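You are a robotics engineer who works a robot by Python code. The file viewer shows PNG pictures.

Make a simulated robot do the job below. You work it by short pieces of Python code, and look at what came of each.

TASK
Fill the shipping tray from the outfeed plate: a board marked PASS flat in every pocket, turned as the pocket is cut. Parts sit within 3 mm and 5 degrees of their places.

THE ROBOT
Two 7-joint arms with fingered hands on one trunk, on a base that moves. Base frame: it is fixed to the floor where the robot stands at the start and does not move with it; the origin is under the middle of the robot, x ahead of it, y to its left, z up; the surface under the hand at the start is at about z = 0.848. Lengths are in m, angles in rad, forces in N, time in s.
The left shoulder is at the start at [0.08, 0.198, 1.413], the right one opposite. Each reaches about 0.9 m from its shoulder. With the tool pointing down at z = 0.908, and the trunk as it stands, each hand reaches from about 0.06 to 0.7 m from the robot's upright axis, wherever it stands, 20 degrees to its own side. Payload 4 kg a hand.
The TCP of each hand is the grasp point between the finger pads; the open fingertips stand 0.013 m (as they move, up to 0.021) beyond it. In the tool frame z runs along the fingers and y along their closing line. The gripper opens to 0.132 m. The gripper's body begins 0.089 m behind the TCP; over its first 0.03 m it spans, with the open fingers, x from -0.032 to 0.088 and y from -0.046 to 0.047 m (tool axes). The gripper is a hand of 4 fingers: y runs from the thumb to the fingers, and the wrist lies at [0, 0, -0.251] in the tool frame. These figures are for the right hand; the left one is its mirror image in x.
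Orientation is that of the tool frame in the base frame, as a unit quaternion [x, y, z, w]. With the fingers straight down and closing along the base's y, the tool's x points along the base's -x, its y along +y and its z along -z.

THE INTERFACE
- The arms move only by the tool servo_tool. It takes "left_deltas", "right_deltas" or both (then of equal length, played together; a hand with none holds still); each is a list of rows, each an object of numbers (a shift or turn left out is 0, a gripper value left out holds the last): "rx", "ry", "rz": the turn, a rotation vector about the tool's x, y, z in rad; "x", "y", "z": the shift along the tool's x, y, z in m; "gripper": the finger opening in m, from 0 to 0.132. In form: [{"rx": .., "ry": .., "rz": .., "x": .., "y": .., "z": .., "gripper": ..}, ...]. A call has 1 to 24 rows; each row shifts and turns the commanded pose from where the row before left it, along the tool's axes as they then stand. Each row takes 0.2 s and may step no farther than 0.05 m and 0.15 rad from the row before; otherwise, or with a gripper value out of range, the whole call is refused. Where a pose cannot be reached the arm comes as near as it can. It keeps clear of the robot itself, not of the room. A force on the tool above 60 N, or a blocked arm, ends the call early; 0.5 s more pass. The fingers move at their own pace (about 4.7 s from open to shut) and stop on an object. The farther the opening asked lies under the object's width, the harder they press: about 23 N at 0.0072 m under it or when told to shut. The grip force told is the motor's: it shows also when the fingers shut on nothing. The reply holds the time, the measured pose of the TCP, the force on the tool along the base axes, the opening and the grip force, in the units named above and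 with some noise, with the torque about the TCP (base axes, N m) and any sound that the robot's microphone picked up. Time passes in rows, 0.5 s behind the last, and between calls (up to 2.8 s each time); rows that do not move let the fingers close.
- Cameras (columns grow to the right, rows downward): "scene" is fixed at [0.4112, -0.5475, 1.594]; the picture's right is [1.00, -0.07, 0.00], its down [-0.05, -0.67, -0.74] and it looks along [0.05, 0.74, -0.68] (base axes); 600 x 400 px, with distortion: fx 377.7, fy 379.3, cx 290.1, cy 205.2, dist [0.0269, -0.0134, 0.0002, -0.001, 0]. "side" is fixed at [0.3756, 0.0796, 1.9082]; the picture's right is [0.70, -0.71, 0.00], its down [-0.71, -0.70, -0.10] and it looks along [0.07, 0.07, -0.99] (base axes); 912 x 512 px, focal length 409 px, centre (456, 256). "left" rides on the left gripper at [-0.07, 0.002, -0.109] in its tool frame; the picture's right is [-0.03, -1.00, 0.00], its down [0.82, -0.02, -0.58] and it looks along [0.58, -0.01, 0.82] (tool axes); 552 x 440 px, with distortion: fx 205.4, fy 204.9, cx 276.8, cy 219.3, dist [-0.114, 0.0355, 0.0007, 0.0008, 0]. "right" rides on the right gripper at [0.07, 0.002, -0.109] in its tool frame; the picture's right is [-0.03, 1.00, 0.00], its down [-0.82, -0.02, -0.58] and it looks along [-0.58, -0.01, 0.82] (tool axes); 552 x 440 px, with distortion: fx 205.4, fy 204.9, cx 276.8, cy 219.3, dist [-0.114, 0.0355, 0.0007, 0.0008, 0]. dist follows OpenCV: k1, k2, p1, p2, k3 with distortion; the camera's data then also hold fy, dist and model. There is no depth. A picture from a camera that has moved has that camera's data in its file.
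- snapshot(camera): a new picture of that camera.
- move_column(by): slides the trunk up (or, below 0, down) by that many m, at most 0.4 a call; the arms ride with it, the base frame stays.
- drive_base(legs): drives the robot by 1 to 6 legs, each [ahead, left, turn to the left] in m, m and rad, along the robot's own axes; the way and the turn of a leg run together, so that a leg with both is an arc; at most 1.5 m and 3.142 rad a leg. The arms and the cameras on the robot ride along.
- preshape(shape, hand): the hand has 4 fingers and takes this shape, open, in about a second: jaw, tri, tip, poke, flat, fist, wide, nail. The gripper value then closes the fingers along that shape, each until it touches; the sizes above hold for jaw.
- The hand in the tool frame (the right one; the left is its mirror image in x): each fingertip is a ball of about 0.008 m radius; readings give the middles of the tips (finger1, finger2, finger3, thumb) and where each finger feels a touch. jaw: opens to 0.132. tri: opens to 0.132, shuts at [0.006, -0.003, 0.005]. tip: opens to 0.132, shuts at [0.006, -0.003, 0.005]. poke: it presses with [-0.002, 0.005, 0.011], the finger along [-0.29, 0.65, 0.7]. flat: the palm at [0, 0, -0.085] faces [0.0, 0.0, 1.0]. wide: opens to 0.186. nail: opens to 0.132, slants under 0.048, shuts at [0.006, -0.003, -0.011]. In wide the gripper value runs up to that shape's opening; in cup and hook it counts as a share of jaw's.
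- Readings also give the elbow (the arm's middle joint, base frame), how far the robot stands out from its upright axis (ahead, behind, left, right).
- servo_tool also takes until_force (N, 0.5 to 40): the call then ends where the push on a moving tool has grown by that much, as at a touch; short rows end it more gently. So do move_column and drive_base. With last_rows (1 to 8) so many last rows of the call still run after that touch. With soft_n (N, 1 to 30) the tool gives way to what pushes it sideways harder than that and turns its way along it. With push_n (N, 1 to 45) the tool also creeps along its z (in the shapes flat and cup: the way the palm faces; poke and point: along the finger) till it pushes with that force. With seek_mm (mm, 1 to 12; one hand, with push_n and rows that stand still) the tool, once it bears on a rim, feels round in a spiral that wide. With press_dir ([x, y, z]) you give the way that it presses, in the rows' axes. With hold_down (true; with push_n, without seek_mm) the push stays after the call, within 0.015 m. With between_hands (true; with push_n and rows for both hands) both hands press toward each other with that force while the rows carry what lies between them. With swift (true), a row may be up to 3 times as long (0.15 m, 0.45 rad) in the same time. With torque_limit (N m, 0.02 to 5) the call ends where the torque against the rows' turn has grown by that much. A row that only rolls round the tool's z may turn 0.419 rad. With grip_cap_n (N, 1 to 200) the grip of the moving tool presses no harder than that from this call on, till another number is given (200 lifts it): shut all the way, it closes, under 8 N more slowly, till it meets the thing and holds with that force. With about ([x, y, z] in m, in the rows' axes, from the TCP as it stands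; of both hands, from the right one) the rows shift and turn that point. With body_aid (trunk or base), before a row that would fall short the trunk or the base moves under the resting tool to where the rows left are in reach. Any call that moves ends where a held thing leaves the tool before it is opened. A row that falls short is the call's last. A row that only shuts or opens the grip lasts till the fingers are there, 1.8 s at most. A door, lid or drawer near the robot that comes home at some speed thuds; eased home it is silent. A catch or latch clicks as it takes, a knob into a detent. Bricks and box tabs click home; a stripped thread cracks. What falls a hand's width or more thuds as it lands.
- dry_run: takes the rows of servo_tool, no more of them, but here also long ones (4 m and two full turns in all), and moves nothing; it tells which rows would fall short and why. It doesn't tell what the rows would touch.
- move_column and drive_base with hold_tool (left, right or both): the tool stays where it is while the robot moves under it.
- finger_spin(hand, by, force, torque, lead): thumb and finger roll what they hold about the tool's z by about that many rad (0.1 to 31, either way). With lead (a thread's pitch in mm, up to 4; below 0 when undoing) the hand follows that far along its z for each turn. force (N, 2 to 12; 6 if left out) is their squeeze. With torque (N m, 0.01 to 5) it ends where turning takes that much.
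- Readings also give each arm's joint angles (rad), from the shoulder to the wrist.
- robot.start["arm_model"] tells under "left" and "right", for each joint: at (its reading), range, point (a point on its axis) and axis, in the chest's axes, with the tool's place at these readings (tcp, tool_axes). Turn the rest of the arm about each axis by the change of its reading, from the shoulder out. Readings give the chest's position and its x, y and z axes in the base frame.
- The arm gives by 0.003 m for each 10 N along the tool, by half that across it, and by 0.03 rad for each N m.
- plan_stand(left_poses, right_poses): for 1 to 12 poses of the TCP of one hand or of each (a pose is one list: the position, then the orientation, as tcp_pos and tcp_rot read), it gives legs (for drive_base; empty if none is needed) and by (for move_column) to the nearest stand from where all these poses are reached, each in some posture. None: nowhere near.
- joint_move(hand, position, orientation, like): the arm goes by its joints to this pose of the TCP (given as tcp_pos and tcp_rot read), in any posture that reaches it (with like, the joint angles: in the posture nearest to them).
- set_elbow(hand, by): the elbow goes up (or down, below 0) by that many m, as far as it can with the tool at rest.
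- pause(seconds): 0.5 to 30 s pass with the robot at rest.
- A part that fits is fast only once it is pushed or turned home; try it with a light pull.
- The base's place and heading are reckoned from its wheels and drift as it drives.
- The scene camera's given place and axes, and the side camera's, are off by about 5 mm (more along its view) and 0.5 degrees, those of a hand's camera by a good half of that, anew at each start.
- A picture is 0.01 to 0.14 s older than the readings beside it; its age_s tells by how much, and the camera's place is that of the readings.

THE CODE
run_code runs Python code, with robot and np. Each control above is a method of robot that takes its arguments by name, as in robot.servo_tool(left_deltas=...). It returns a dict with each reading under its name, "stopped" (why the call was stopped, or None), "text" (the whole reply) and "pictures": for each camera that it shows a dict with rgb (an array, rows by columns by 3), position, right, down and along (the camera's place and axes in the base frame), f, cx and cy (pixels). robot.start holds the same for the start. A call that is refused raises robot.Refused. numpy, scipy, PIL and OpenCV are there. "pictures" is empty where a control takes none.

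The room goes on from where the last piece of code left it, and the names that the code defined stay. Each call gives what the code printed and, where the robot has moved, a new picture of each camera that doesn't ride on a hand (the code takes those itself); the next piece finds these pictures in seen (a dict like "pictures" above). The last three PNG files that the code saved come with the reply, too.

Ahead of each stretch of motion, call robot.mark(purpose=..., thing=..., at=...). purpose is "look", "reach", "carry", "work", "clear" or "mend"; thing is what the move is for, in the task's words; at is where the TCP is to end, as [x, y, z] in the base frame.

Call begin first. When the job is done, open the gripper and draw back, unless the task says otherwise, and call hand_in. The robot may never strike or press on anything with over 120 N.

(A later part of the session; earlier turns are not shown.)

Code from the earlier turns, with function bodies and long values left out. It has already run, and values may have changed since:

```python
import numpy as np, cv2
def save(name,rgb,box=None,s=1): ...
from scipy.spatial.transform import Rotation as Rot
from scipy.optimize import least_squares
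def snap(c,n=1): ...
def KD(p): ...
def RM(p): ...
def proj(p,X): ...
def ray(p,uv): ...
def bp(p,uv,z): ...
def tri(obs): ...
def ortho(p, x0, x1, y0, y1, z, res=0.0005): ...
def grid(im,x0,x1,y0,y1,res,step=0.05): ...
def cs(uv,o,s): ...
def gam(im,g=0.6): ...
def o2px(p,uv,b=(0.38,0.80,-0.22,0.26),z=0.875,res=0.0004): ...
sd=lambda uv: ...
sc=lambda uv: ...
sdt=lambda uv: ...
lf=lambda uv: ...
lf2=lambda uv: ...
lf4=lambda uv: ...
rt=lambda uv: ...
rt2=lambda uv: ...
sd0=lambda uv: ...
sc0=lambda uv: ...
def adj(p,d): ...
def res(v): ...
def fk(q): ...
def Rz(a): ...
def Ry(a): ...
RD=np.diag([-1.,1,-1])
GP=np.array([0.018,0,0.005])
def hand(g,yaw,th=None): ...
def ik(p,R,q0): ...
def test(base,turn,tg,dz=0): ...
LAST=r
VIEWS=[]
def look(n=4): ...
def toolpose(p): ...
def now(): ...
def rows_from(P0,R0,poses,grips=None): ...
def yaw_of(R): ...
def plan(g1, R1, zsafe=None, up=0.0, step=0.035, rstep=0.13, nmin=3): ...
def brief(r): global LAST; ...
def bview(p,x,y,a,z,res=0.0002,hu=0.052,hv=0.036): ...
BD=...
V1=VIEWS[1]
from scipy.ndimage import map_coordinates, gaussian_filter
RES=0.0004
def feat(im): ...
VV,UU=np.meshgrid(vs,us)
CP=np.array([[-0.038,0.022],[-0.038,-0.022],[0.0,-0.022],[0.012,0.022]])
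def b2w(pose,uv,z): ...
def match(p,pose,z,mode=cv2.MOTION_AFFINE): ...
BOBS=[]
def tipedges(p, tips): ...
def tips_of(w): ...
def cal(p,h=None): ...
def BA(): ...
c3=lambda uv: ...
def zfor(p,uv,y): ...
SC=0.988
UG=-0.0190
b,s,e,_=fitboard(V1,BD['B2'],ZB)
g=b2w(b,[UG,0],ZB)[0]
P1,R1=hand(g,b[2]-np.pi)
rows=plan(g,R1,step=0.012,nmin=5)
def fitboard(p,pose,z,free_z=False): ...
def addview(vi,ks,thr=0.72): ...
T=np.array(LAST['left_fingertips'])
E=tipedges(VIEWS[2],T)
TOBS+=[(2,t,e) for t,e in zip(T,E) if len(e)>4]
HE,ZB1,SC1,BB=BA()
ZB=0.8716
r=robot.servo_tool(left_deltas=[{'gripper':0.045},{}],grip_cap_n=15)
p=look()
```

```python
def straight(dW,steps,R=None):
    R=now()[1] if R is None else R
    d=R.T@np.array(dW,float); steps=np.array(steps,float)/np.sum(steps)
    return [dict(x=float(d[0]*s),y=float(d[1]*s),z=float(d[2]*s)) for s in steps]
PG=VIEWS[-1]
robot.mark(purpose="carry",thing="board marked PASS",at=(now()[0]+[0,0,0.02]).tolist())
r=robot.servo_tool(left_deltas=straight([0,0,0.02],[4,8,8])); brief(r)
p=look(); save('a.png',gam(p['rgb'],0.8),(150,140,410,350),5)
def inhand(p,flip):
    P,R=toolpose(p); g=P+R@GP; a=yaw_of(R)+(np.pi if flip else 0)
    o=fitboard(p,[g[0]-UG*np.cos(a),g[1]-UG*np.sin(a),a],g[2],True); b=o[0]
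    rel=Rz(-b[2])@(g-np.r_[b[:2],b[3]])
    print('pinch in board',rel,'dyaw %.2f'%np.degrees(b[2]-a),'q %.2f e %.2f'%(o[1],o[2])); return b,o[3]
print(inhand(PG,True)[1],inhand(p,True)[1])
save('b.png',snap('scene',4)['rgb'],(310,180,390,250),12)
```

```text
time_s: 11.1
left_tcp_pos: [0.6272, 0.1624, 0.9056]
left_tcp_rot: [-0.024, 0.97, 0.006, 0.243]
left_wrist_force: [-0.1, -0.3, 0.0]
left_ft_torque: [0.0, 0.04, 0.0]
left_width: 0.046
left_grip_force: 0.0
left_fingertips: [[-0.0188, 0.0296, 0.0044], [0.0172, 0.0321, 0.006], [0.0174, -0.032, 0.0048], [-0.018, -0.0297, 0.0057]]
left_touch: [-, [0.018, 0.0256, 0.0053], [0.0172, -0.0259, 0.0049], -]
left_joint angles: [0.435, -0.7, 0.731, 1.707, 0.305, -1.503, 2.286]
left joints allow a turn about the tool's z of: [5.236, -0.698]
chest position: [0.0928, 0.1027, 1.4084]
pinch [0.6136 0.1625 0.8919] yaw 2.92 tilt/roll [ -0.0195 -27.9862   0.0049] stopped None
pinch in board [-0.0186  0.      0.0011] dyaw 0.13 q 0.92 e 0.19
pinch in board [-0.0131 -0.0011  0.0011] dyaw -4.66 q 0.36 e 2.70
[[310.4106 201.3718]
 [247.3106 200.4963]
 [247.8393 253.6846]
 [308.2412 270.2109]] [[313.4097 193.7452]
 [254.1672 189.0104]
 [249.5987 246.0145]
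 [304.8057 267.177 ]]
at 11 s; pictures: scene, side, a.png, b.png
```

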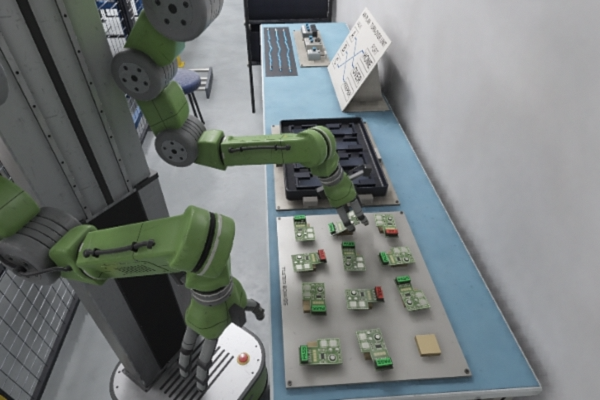

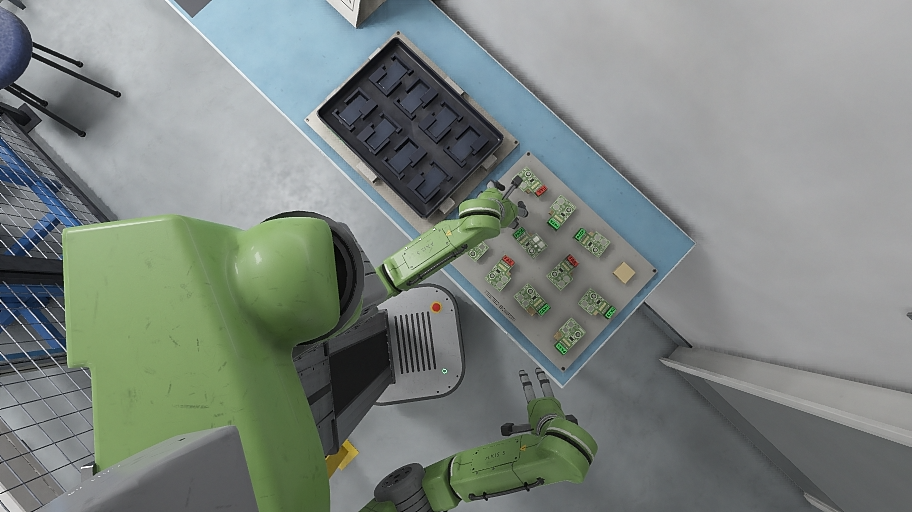

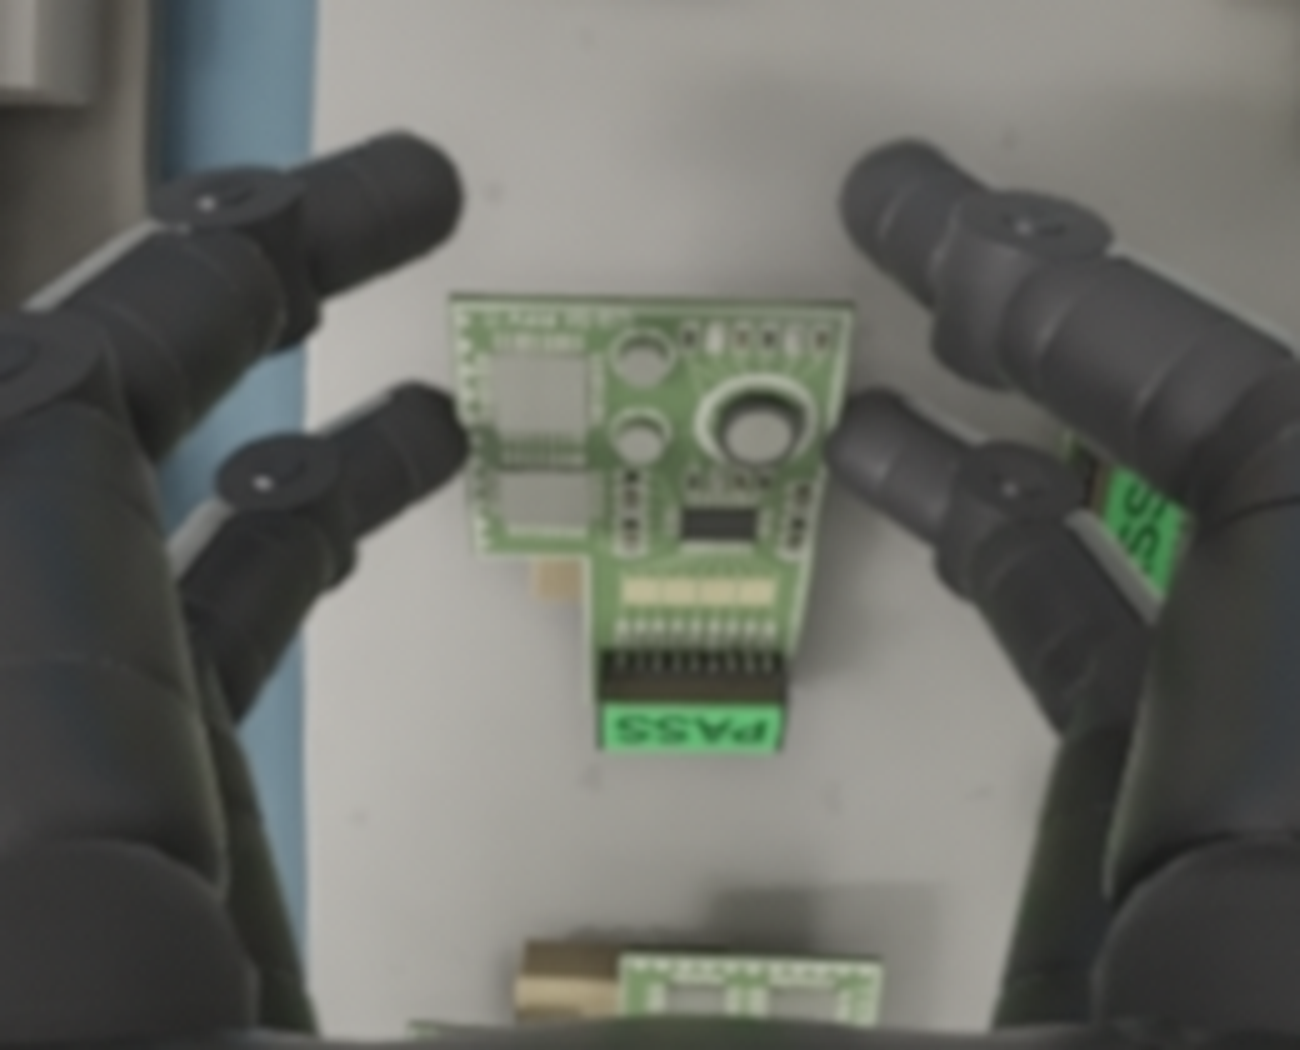

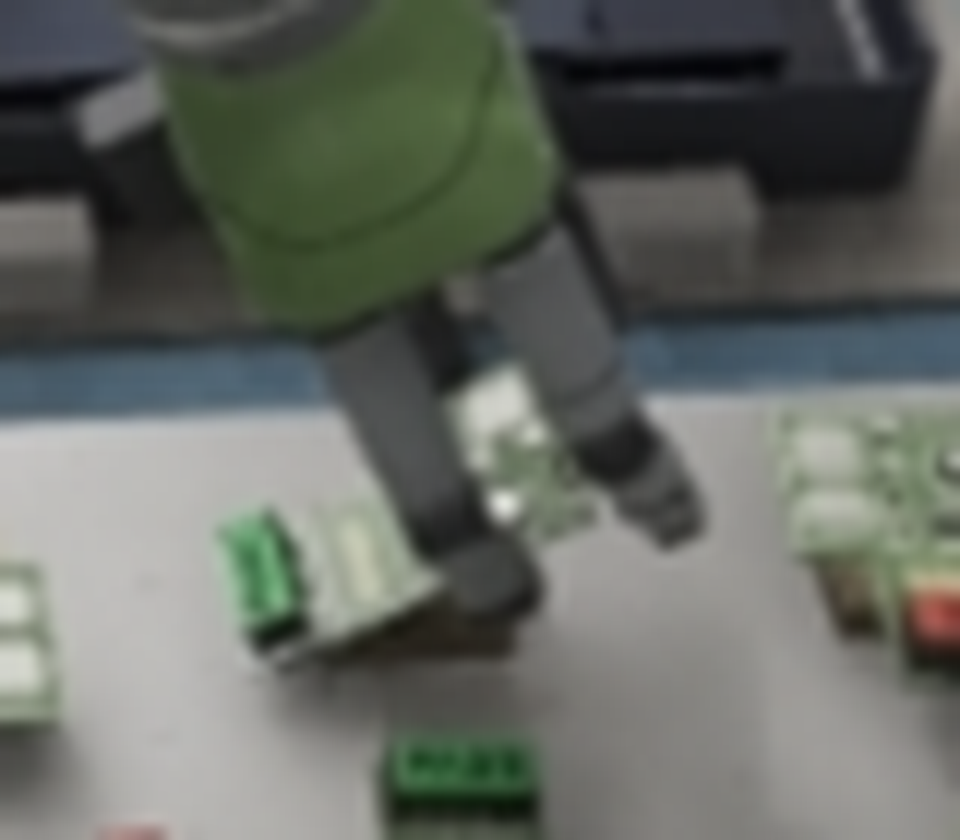

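```python
robot.mark(purpose="mend",thing="board marked PASS",at=(now()[0]-[0,0,0.02]).tolist())
r=robot.servo_tool(left_deltas=straight([0,0,-0.0203],[6,6,5,3])); brief(r)
p=look(); save('a.png',gam(p['rgb'],0.8),(150,140,410,350),4); inhand(p,True)
r=robot.servo_tool(left_deltas=[{'gripper':0.034},{},{}],grip_cap_n=25); brief(r)
p=look(); save('b.png',gam(p['rgb'],0.8),(150,140,410,350),4); inhand(p,True)
```

```text
time_s: 12.2
left_tcp_pos: [0.6291, 0.1632, 0.886]
left_tcp_rot: [-0.024, 0.97, 0.006, 0.243]
left_wrist_force: [-0.3, 0.2, 0.9]
left_ft_torque: [0.02, 0.01, -0.02]
left_width: 0.0456
left_grip_force: 0.0
left_fingertips: [[-0.0188, 0.0296, 0.0044], [0.018, 0.0322, 0.0049], [0.0174, -0.032, 0.0048], [-0.018, -0.0297, 0.0057]]
left_touch: [-, [0.0178, 0.026, 0.0048], [0.018, -0.0256, 0.0051], -]
left_joint angles: [0.431, -0.677, 0.693, 1.667, 0.274, -1.431, 2.272]
left joints allow a turn about the tool's z of: [5.236, -0.698]
chest position: [0.0926, 0.1028, 1.4085]
pinch [0.6133 0.1618 0.8728] yaw 2.96 tilt/roll [ -0.0544 -28.0516   0.0136] stopped None
pinch in board [-0.0186  0.0003 -0.    ] dyaw -0.14 q 0.90 e 0.14
time_s: 13.9
left_tcp_pos: [0.6289, 0.1624, 0.888]
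left_tcp_rot: [-0.026, 0.97, 0.004, 0.243]
left_wrist_force: [-0.4, 0.8, 7.1]
left_mean force: [0.23, -0.01, 4.13]
left_ft_torque: [-0.15, 0.06, 0.02]
left_width: 0.0338
left_grip_force: 0.1
left_fingertips: [[-0.0175, 0.0235, 0.0051], [0.0187, 0.0255, 0.0064], [0.0175, -0.023, 0.005], [-0.018, -0.0245, 0.0055]]
left_touch: [-, -, [0.0208, -0.0219, 0.0102], -]
left_joint angles: [0.435, -0.681, 0.696, 1.672, 0.281, -1.436, 2.271]
left joints allow a turn about the tool's z of: [5.236, -0.698]
chest position: [0.0914, 0.1014, 1.4095]
pinch [0.614  0.1611 0.8753] yaw 3.06 tilt/roll [ -0.3171 -28.2719   0.0799] stopped None
pinch in board [-0.0301  0.0006 -0.0045] dyaw 0.32 q 0.29 e 1.37
at 14 s; pictures: scene, side, a.png, b.png
```

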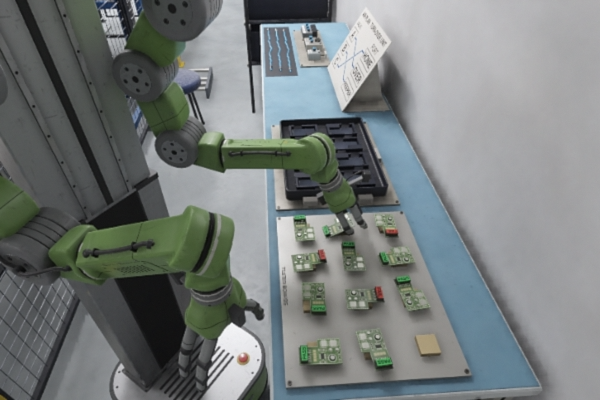

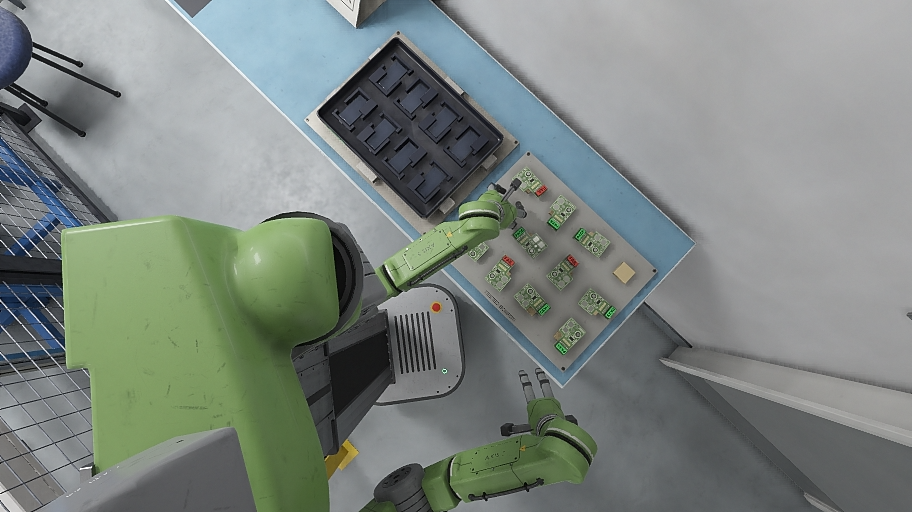

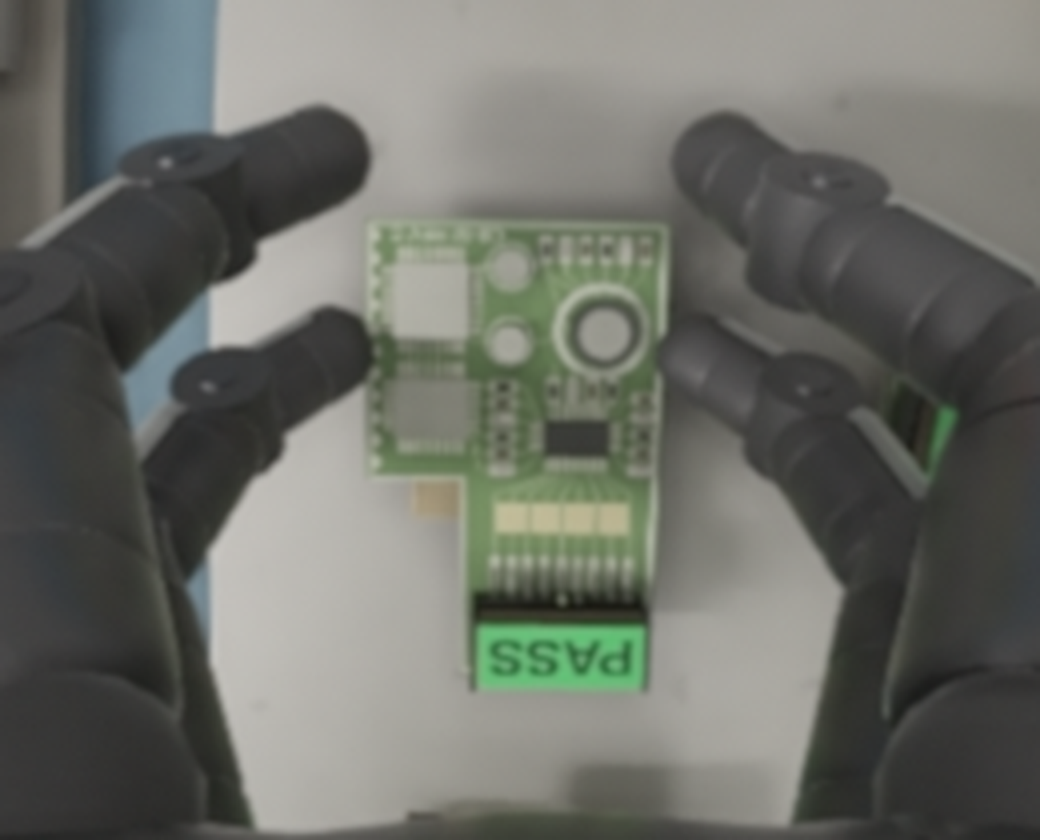

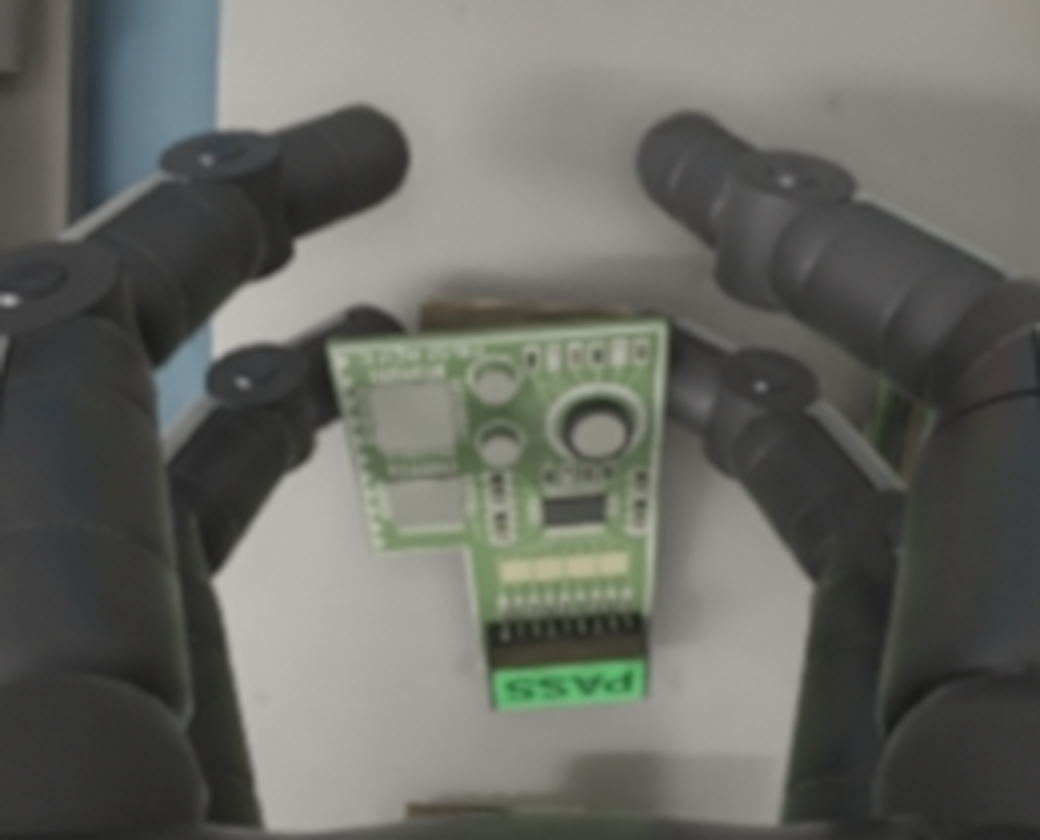

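```python
p=look(); save('a.png',gam(p['rgb'],0.8),(200,190,360,330),7)
save('b.png',snap('scene',6)['rgb'],(310,195,380,250),14)
# connector size from the label's top corners in two views of B4 and B2
def lab(p,pose,z): 
    return bview(cal(p),*pose[:3],z,0.0001,0.05,0.035)[:320]
ims=[]
for h in [0.012,0.014,0.016]:
    row=[lab(VIEWS[1],BD['B4'],ZB+h),lab(VIEWS[0],BD['B6'],ZB+h),lab(VIEWS[2],BD['B2'],ZB+h)]
    row=[np.ascontiguousarray(r_[:,50:500].astype(np.uint8)) for r_ in row]
    for r_ in row:
        for u in [0.026,0.040]: cv2.line(r_,(0,int((0.05-u)/0.0001)),(450,int((0.05-u)/0.0001)),(255,0,0),1)
        for v_ in [-0.006,0.024]: cv2.line(r_,(int((0.035-v_)/0.0001)-50,0),(int((0.035-v_)/0.0001)-50,320),(255,0,0),1)
    ims.append(np.hstack(row))
save('c.png',gam(np.vstack(ims),0.7))
```

```text
at 14 s; pictures: a.png, b.png, c.png
```

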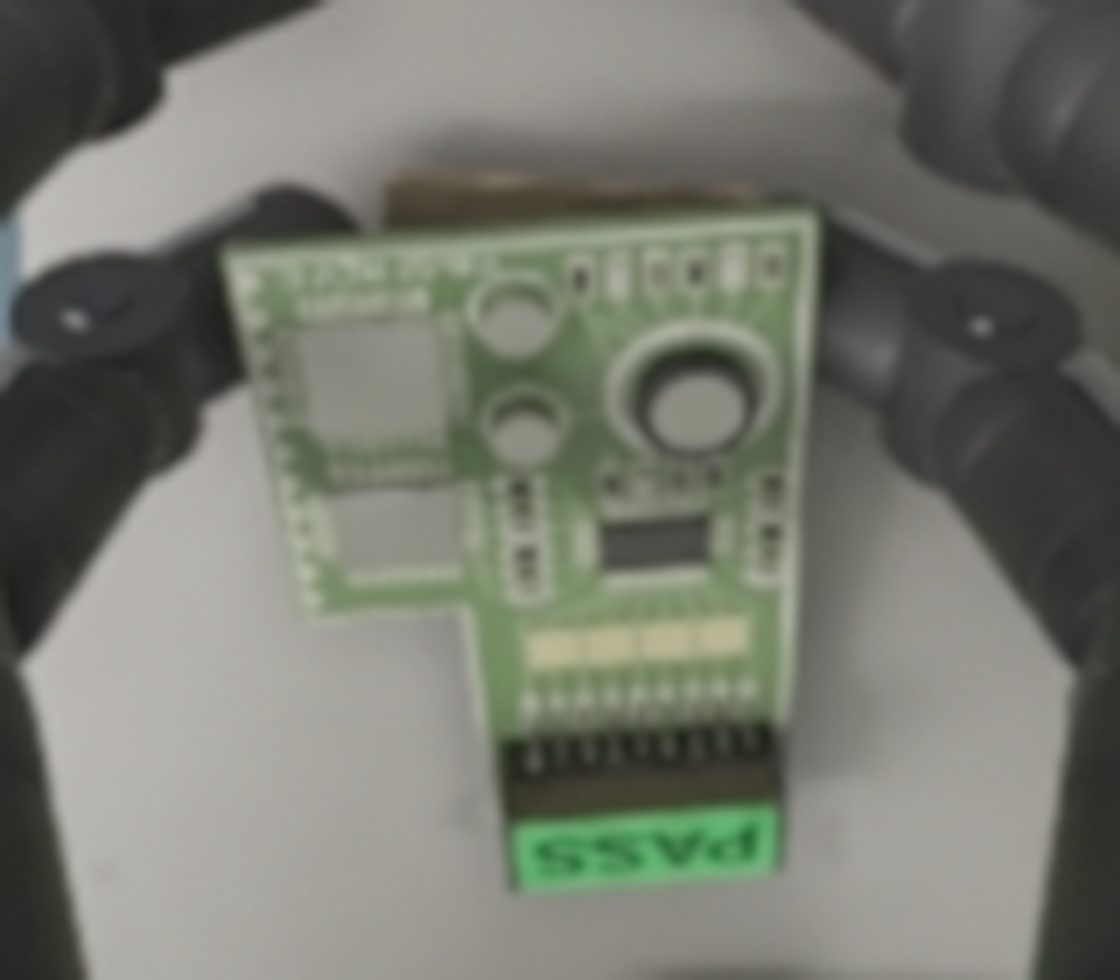

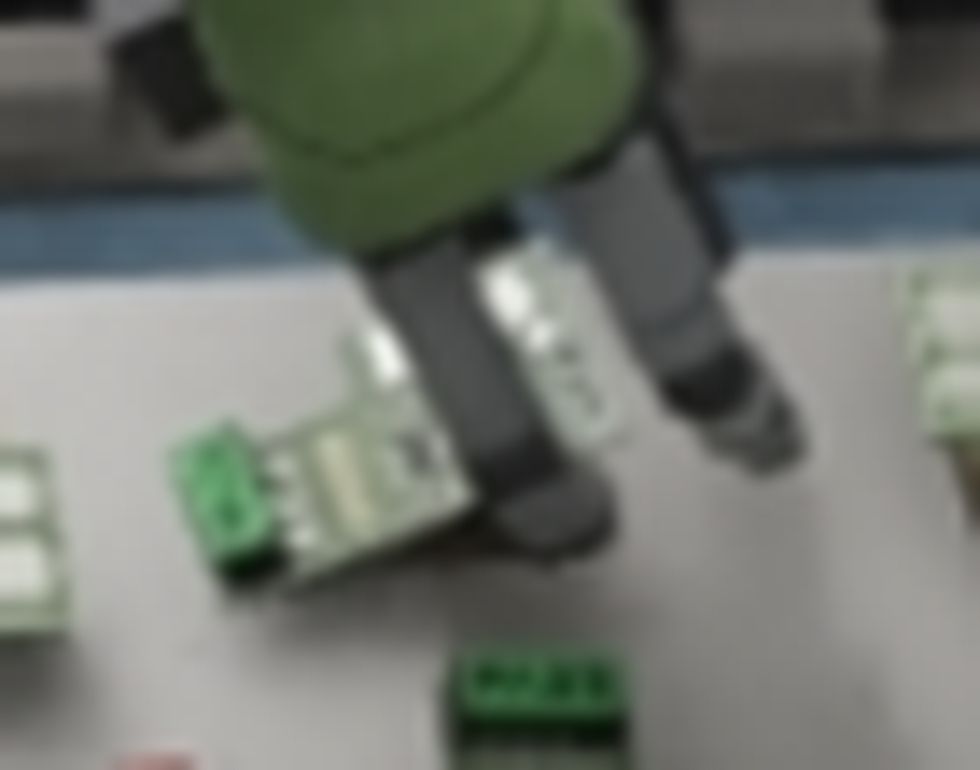

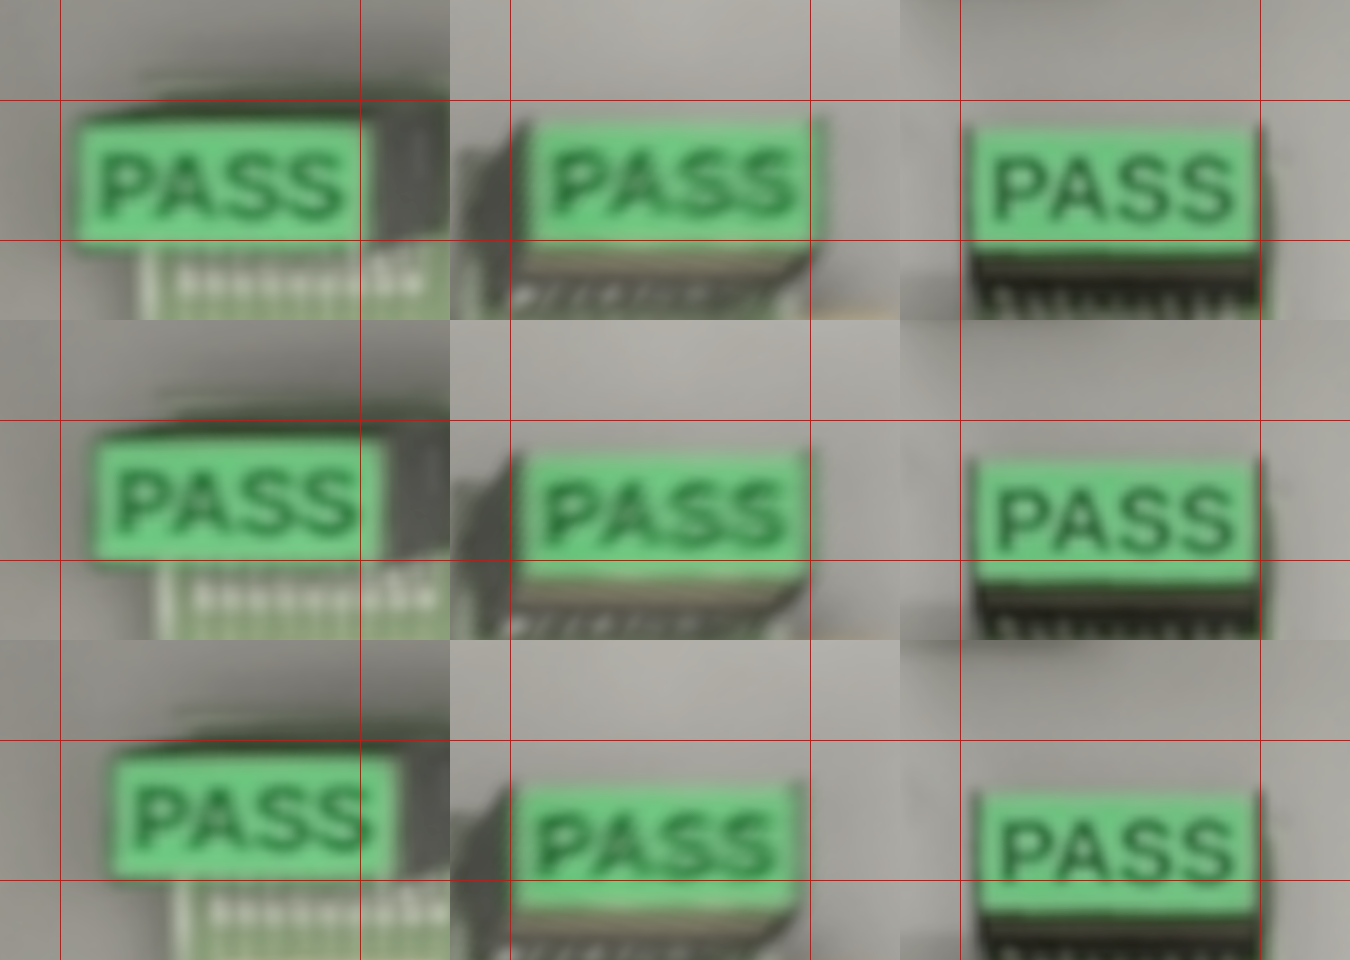

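```python
q=cal(p)
M=np.array([[-0.042,-0.026,0],[-0.042,0.026,0],[0.004,-0.026,0],[0.004,-0.009,0],[0.0255,-0.0058,0.0113],[0.0255,0.023,0.0113],[0.038,-0.0058,0.0113],[0.038,0.023,0.0113]])
U=cs([(225,255),(820,225),(302,625),(465,610),(513,825),(775,808),(520,890),(778,870)],(200,190),7)
def T6(v,M): return M@Rot.from_euler('ZYX',v[3:6]).as_matrix().T+v[:3]
s=least_squares(lambda v:(proj(q,T6(v,M))-U).ravel(),[0.585,0.16,0.875,3.2,0.4,0]); print(s.x[:3],np.degrees(s.x[3:]),np.abs(s.fun).max())
print(T6(s.x,np.array([[0.042,0.026,-0.0018],[0.042,-0.009,-0.0018],[-0.042,0.026,-0.0018],[-0.042,-0.026,-0.0018]])))
print('pad far-left corner',bp(q,[cs((385,177),(200,190),7)],0.870),'near-left',bp(cal(VIEWS[2]),[cs((520,648),(150,140),5)],0.870))
```

```text
[0.5816 0.1595 0.8739] [187.8091  25.1721   0.4998] 0.7264689115267231
[[0.5482 0.1286 0.8546]
 [0.5436 0.1633 0.8544]
 [0.6235 0.139  0.8904]
 [0.6166 0.1905 0.89  ]]
pad far-left corner [[0.6218 0.1788 0.87  ]] near-left [[0.5823 0.1783 0.87  ]]
at 14 s; pictures: none, as the robot has not moved
```

```python
robot.mark(purpose="mend",thing="board marked PASS",at=now()[0].tolist())
r=robot.servo_tool(left_deltas=[{'gripper':0.072},{}]); brief(r)
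p=look(); save('a.png',gam(p['rgb'],0.8),(200,190,360,330),7)
save('b.png',snap('scene',6)['rgb'],(310,195,380,250),14)
```

```text
time_s: 15.7
left_tcp_pos: [0.6278, 0.1616, 0.888]
left_tcp_rot: [-0.026, 0.97, 0.004, 0.243]
left_wrist_force: [-0.3, 0.2, -1.1]
left_mean force: [0.08, -0.15, 0.07]
left_ft_torque: [-0.01, 0.09, -0.01]
left_width: 0.0723
left_grip_force: 0.0
left_fingertips: [[-0.0176, 0.0439, 0.0045], [0.018, 0.044, 0.0061], [0.0174, -0.0436, 0.0054], [-0.0172, -0.0445, 0.0059]]
left_joint angles: [0.433, -0.681, 0.698, 1.67, 0.281, -1.436, 2.272]
left joints allow a turn about the tool's z of: [5.236, -0.698]
chest position: [0.092, 0.1031, 1.4095]
pinch [0.6144 0.1606 0.8735] yaw 3.03 tilt/roll [ -0.2785 -28.2294   0.07  ] stopped None
at 16 s; pictures: scene, side, a.png, b.png
```

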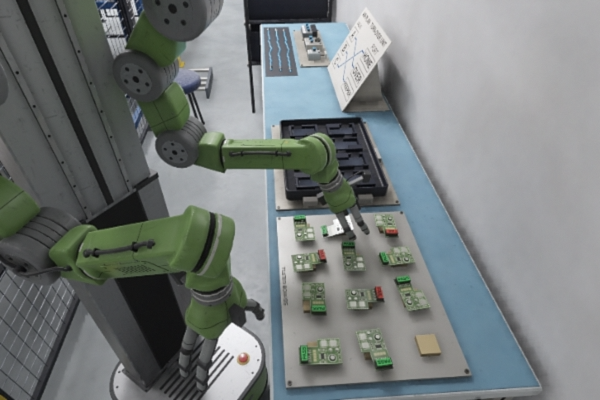

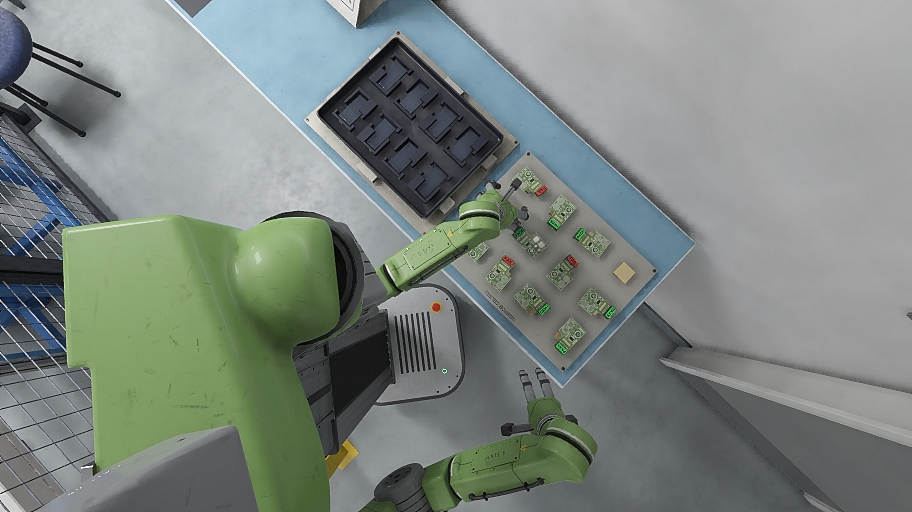

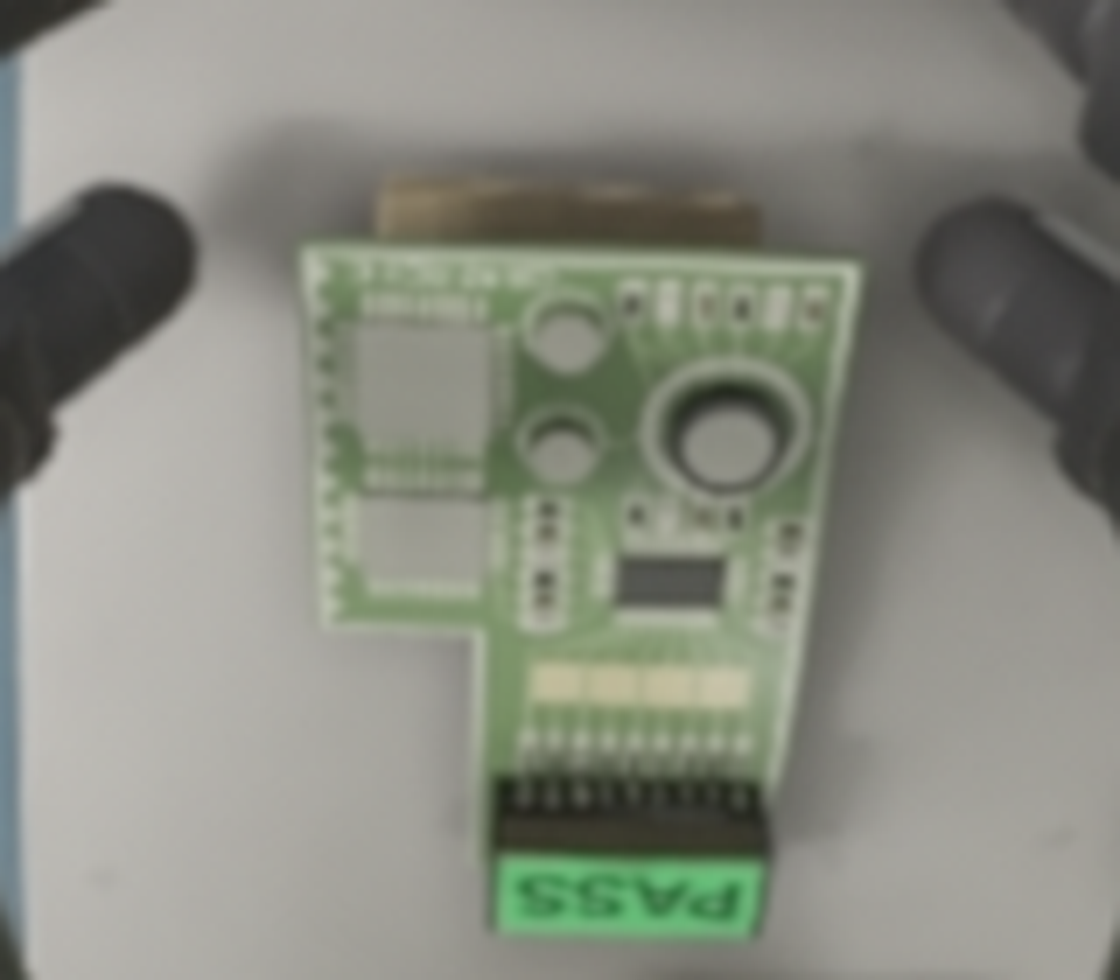

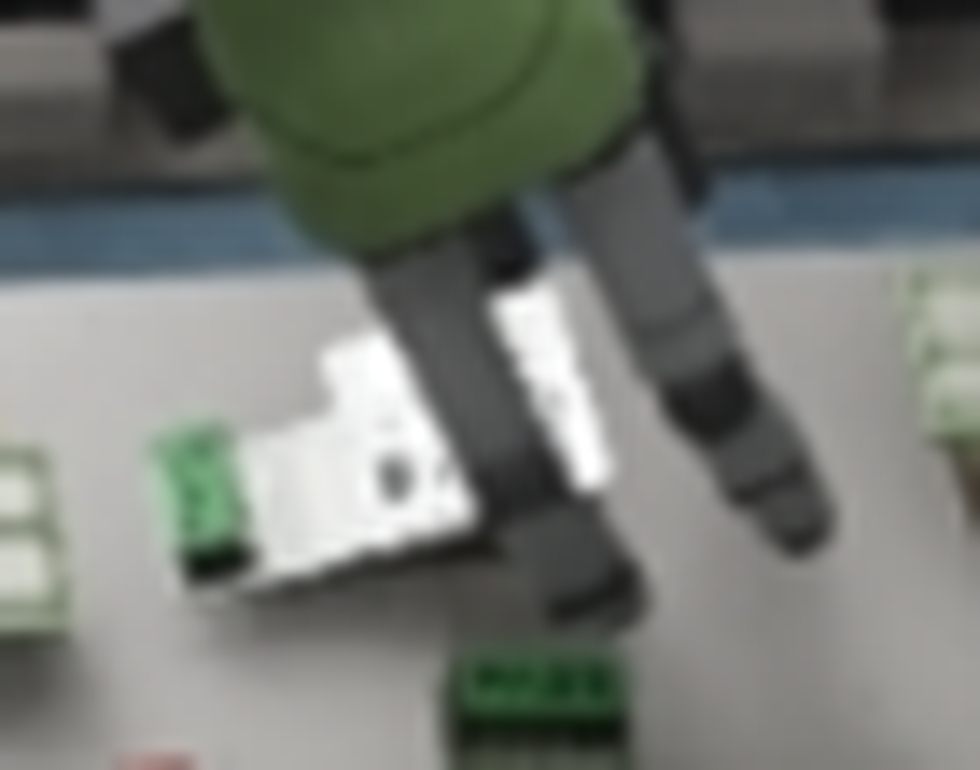

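```python
HC=0.0113
def R6(v): return Rot.from_euler('ZYX',v[3:6]).as_matrix()
def rect(q,v,h,U=UU,V=VV,img=None):
    X=np.stack([U,V,np.full_like(U,h)],-1)@R6(v).T+v[:3]
    uv=proj(q,X); img=q['rgb'] if img is None else img
    if img.ndim==2: return map_coordinates(img,[uv[...,1],uv[...,0]],order=1,mode='constant')
    uv=uv.astype(np.float32); return np.clip(cv2.remap(img.astype(np.float32),uv[...,0],uv[...,1],cv2.INTER_CUBIC),0,255)
def lum(q): g=np.log(np.maximum(q['rgb'],1)+15); return g[...,2]*0.45+g[...,0]*0.3+g[...,1]*0.25
def bandp(a,m,s=8):
    return gaussian_filter(a,0.8)-gaussian_filter(a*m,s)/np.maximum(gaussian_filter(m*1.0,s),1e-3)
o=fitboard(VIEWS[2],[0.5951,0.1612,3.1871],ZB,True)[0]; vT=np.r_[o[0],o[1],o[3],o[2],0,0]; qT=cal(VIEWS[2])
LV,LU=np.meshgrid(np.arange(0.027,-0.010,-RES),np.arange(0.041,0.022,-RES))
TB=rect(qT,vT,0,img=lum(qT)); TL=rect(qT,vT,HC,LU,LV,lum(qT))
MB=(UU>-0.0417)&(np.abs(VV)<0.0257)&((UU<0.0035)|((VV>-0.0085)&(UU<0.0175)))
MB&=np.hypot(UU+0.0229,VV-0.0148)>0.0085
for c in [(-0.0213,-0.001),(-0.034,-0.001)]: MB&=np.hypot(UU-c[0],VV-c[1])>0.0055
for c in [(-0.008,-0.0153),(-0.0287,-0.0153)]: MB&=~((np.abs(UU-c[0])<0.0075)&(np.abs(VV-c[1])<0.0072))
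MB&=~((np.abs(UU+0.004)<0.0045)&(np.abs(VV-0.011)<0.007))
ML=(LU>0.0263)&(LU<0.0372)&(LV>-0.0048)&(LV<0.022)
def fit6(q,v0,vis=None,free=(0,1,2,3,4,5),search=0.0,wl=1.5):
    L=lum(q); v=np.array(v0,float); free=list(free)
    vis=np.ones(L.shape) if vis is None else vis*1.0
    sc=np.array([.001,.001,.001,.02,.02,.02])
    def setup(v,blur):
        ms=[MB&(rect(q,v,0,img=vis)>0.99),ML&(rect(q,v,HC,LU,LV,vis)>0.99)]
        def nz(a,m):
            a=bandp(gaussian_filter(a,blur) if blur else a,m)[m]
            return (a-a.mean())/(a.std()+1e-6) if m.sum()>50 else a*0
        ts=[nz(TB,ms[0]),nz(TL,ms[1])]
        def f(v): return np.r_[nz(rect(q,v,0,img=L),ms[0])-ts[0],wl*(nz(rect(q,v,HC,LU,LV,L),ms[1])-ts[1])]
        return f,ms
    if search:
        f,ms=setup(v,2.0); g=np.arange(-search,search+1e-6,0.0015)
        c=[(np.mean(f(v+[a,b,0,0,0,0])**2),a,b) for a in g for b in g]; _,a,b=min(c); v+=[a,b,0,0,0,0]
    for blur in [2.0,0]:
        f,ms=setup(v,blur)
        for it in range(8):
            r0=f(v); J=np.stack([(f(v+np.eye(6)[i]*sc[i]*0.1)-f(v-np.eye(6)[i]*sc[i]*0.1))/0.2 for i in free],1)
            w=1/np.sqrt(1+(r0/0.7)**2); d=-np.linalg.solve(J.T@(J*w[:,None])+np.eye(len(free))*2,J.T@(w*r0))
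            v[free]+=np.clip(d*1.3,-2,2)*sc[free]
            if np.abs(d).max()<0.01: break
    r0=f(v); n=ms[0].sum()
    return v,(round(1-np.mean(r0[:n]**2)/2,2),round(1-np.mean((r0[n:]/wl)**2)/2,2) if len(r0)>n else 0,int(n))
def pv(v): return '%s %s'%(np.round(v[:3],4),np.round(np.degrees(v[3:]),2))
q=cal(p); U=cs([(303,245),(862,263),(320,630),(472,637),(497,852),(762,860),(497,930),(757,935)],(200,190),7)
s=least_squares(lambda v:(proj(q,T6(v,M))-U).ravel(),[0.585,0.16,0.875,3.2,0.4,0]); print(pv(s.x))
vB2,sq=fit6(q,s.x); print(pv(vB2),sq, T6(vB2,np.array([[0.042,0.01,-0.0018]])))
for vi,k in [(0,'B3'),(0,'B6'),(1,'B4'),(2,'B4'),(1,'B2')]:
    v_,sq=fit6(cal(VIEWS[vi]),np.r_[BD[k][:2],ZB,BD[k][2],0,0]); print(vi,k,pv(v_),sq)
save('a.png',np.hstack([rect(qT,vT,0),rect(qT,vT,0)*MB[...,None],rect(q,vB2,0)]),None,2.5)
GC=np.array([0.0317,0.0086,0.0097])
PK={'N1':[0.5338,0.3422,np.pi],'N2':[0.533,0.434,0],'N3':[0.532,0.526,np.pi],'N4':[0.531,0.618,0],'F1':[0.667,0.3435,0],'F2':[0.666,0.4355,np.pi],'F3':[0.665,0.5275,0],'F4':[0.664,0.6195,np.pi]}
CH=np.array(LAST['chest position']); RB=np.array(LAST['chest axes']).T
def ikw(P,yaw):
    q_=np.array(LAST['left_joint angles']); P0=now()[0]
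    for s_ in np.linspace(0,1,10)[1:]:
        q_,e=ik(RB.T@(P0+(P-P0)*s_-CH),RB.T@Rz(np.radians(yaw)*s_)@RD,q_)
    return q_,e
for k,b in list(BD.items())+list(PK.items()):
    if k[0]=='X': continue
    P=b2w(b,GC[:2],0.888)[0]; y=(np.degrees(b[2])-90+20)%360-380
    q_,e=ikw(P,y); print(k,round(y),q_.round(2),round(e,3))
```

```text
[0.5778 0.1571 0.8688] [181.66  18.41  -0.47]
[0.578  0.1572 0.8697] [181.96  18.77   0.5 ] (np.float64(0.84), np.float64(0.92), 11517) [[0.5391 0.1458 0.8545]]
0 B3 [0.603  0.0538 0.8718] [86.58 -0.06  0.28] (np.float64(0.88), np.float64(0.93), 11517)
0 B6 [ 0.4947 -0.0596  0.8713] [-92.62  -1.13   1.3 ] (np.float64(0.84), np.float64(0.93), 11517)
1 B4 [0.7088 0.0503 0.872 ] [184.93   0.96  -0.4 ] (np.float64(0.86), np.float64(0.95), 11517)
2 B4 [0.708  0.0499 0.8715] [184.89   0.68  -0.03] (np.float64(0.82), np.float64(0.96), 11517)
1 B2 [0.5958 0.1616 0.8721] [182.52   0.09  -0.46] (np.float64(0.88), np.float64(0.96), 11517)
B2 -267 [ 0.45 -0.33  0.41  1.79  0.89 -2.37 -2.  ] 0.0
B4 -265 [ 0.25  0.14  0.34  1.3   0.79 -2.23 -1.86] 0.0
B3 -364 [ 0.28 -0.09  0.25  1.72  0.91 -2.4  -3.49] 0.0
B1 -359 [ 0.54 -0.5   0.22  2.13  0.87 -2.34 -3.71] 0.0
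B5 -355 [ 0.14  0.41  0.15  1.14  0.72 -2.11 -3.39] 0.0
B6 -184 [-0.27 -0.18  0.62  1.35  0.81 -2.25  0.1 ] 0.0
B7 -271 [-0.48  0.14  0.39  1.23  0.78 -2.2  -1.25] 0.0
B8 -177 [-0.25  0.57  0.25  0.72  0.6  -1.88 -0.01] 0.0
N1 -270 [ 1.14 -0.41  0.32  1.95  0.89 -2.38 -2.74] 0.0
N2 -90 [ 1.32 -0.21  0.63  1.38  0.81 -2.25  0.14] 0.0
N3 -270 [ 1.59 -0.    0.26  1.6   0.88 -2.36 -3.2 ] 0.0
N4 -90 [ 1.62  0.36  0.36  0.92  0.68 -2.03 -0.29] 0.0
F1 -90 [ 0.97  0.07  0.56  1.1   0.74 -2.14  0.42] 0.0
F2 -270 [ 1.19  0.11  0.27  1.43  0.83 -2.29 -2.85] 0.0
F3 -90 [ 1.31  0.51  0.3   0.78  0.62 -1.93 -0.03] 0.0
F4 -270 [ 1.49  0.61  0.07  0.93  0.64 -1.96 -3.34] 0.0
at 16 s; pictures: a.png
```

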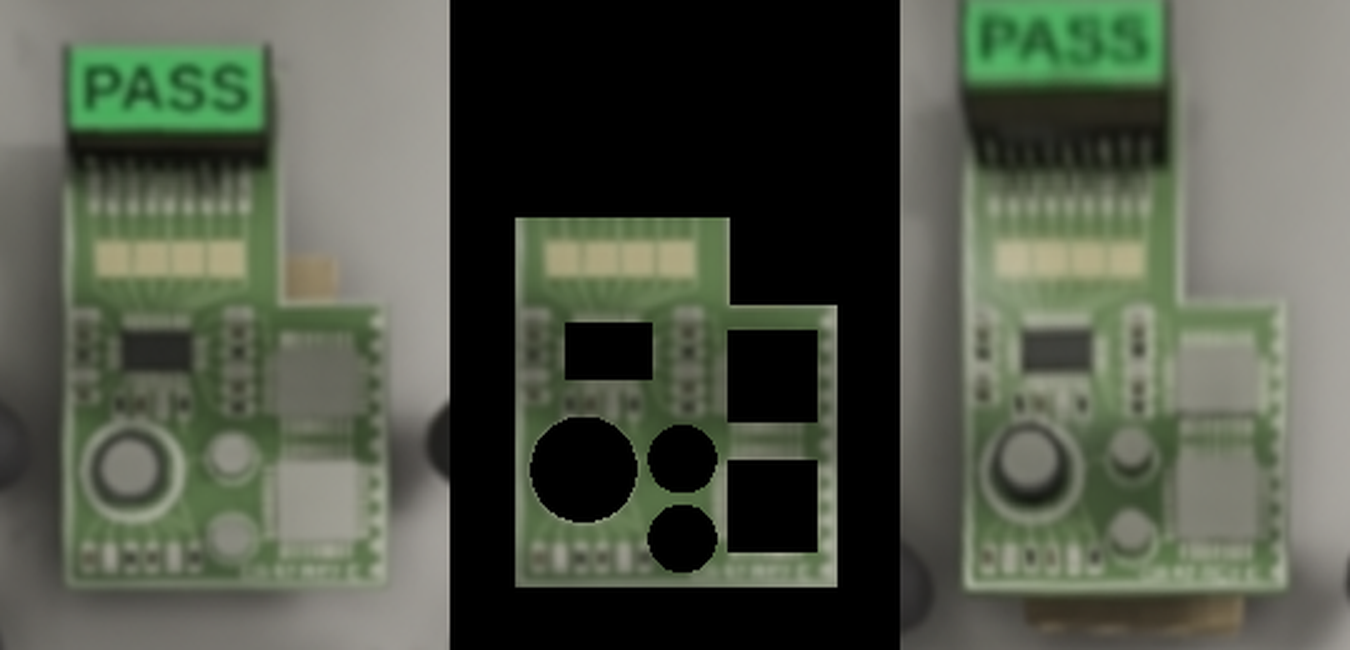

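```python
GP=np.array([0,0,0.005])
def hand(g,yaw):
    R=Rz(yaw)@RD; return np.array(g)-R@GP,R
def move(rows,purpose,thing,**kw):
    P,R=now()
    for w in rows:
        P=P+R@np.array([w.get(k,0) for k in 'xyz']); R=R@Rot.from_rotvec([w.get(k,0) for k in('rx','ry','rz')]).as_matrix()
    t=robot.dry_run(left_deltas=rows)['text']
    if not t.startswith('every row is in reach'): print(t); raise RuntimeError('not in reach')
    robot.mark(purpose=purpose,thing=thing,at=[round(float(x),4) for x in P])
    r=robot.servo_tool(left_deltas=rows,**kw); brief(r); return r
BD['B3']=[0.603,0.0538,np.radians(86.6)]
g=b2w(BD['B3'],GC[:2],ZB+GC[2]+0.025)[0]; P1,R1=hand(g,BD['B3'][2]-np.pi/2)
rows=plan(g,R1,zsafe=0.925,up=0.015,nmin=13); rows[4]['gripper']=0.026
move(rows,"reach","board marked PASS")
p=look(); save('a.png',gam(p['rgb'],0.8),None,2.4)
```

```text
time_s: 18.6
left_tcp_pos: [0.5955, 0.0875, 0.911]
left_tcp_rot: [0.033, 0.999, 0.003, -0.001]
left_wrist_force: [-0.6, 0.4, -0.4]
left_ft_torque: [0.0, 0.01, -0.03]
left_width: 0.0247
left_grip_force: 0.0
left_fingertips: [[-0.0184, 0.0211, 0.006], [0.0175, 0.0202, 0.0047], [0.0173, -0.0205, 0.005], [-0.018, -0.0215, 0.0047]]
left_joint angles: [0.286, -0.494, 1.028, 1.244, 0.791, -2.229, 2.665]
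left joints allow a turn about the tool's z of: [5.934, -0.349]
chest position: [0.0933, 0.1005, 1.4087]
pinch [0.5947 0.0864 0.9046] yaw -3.81 tilt/roll [0.2028 0.0916 0.0002] stopped None
at 19 s; pictures: scene, side, a.png
```

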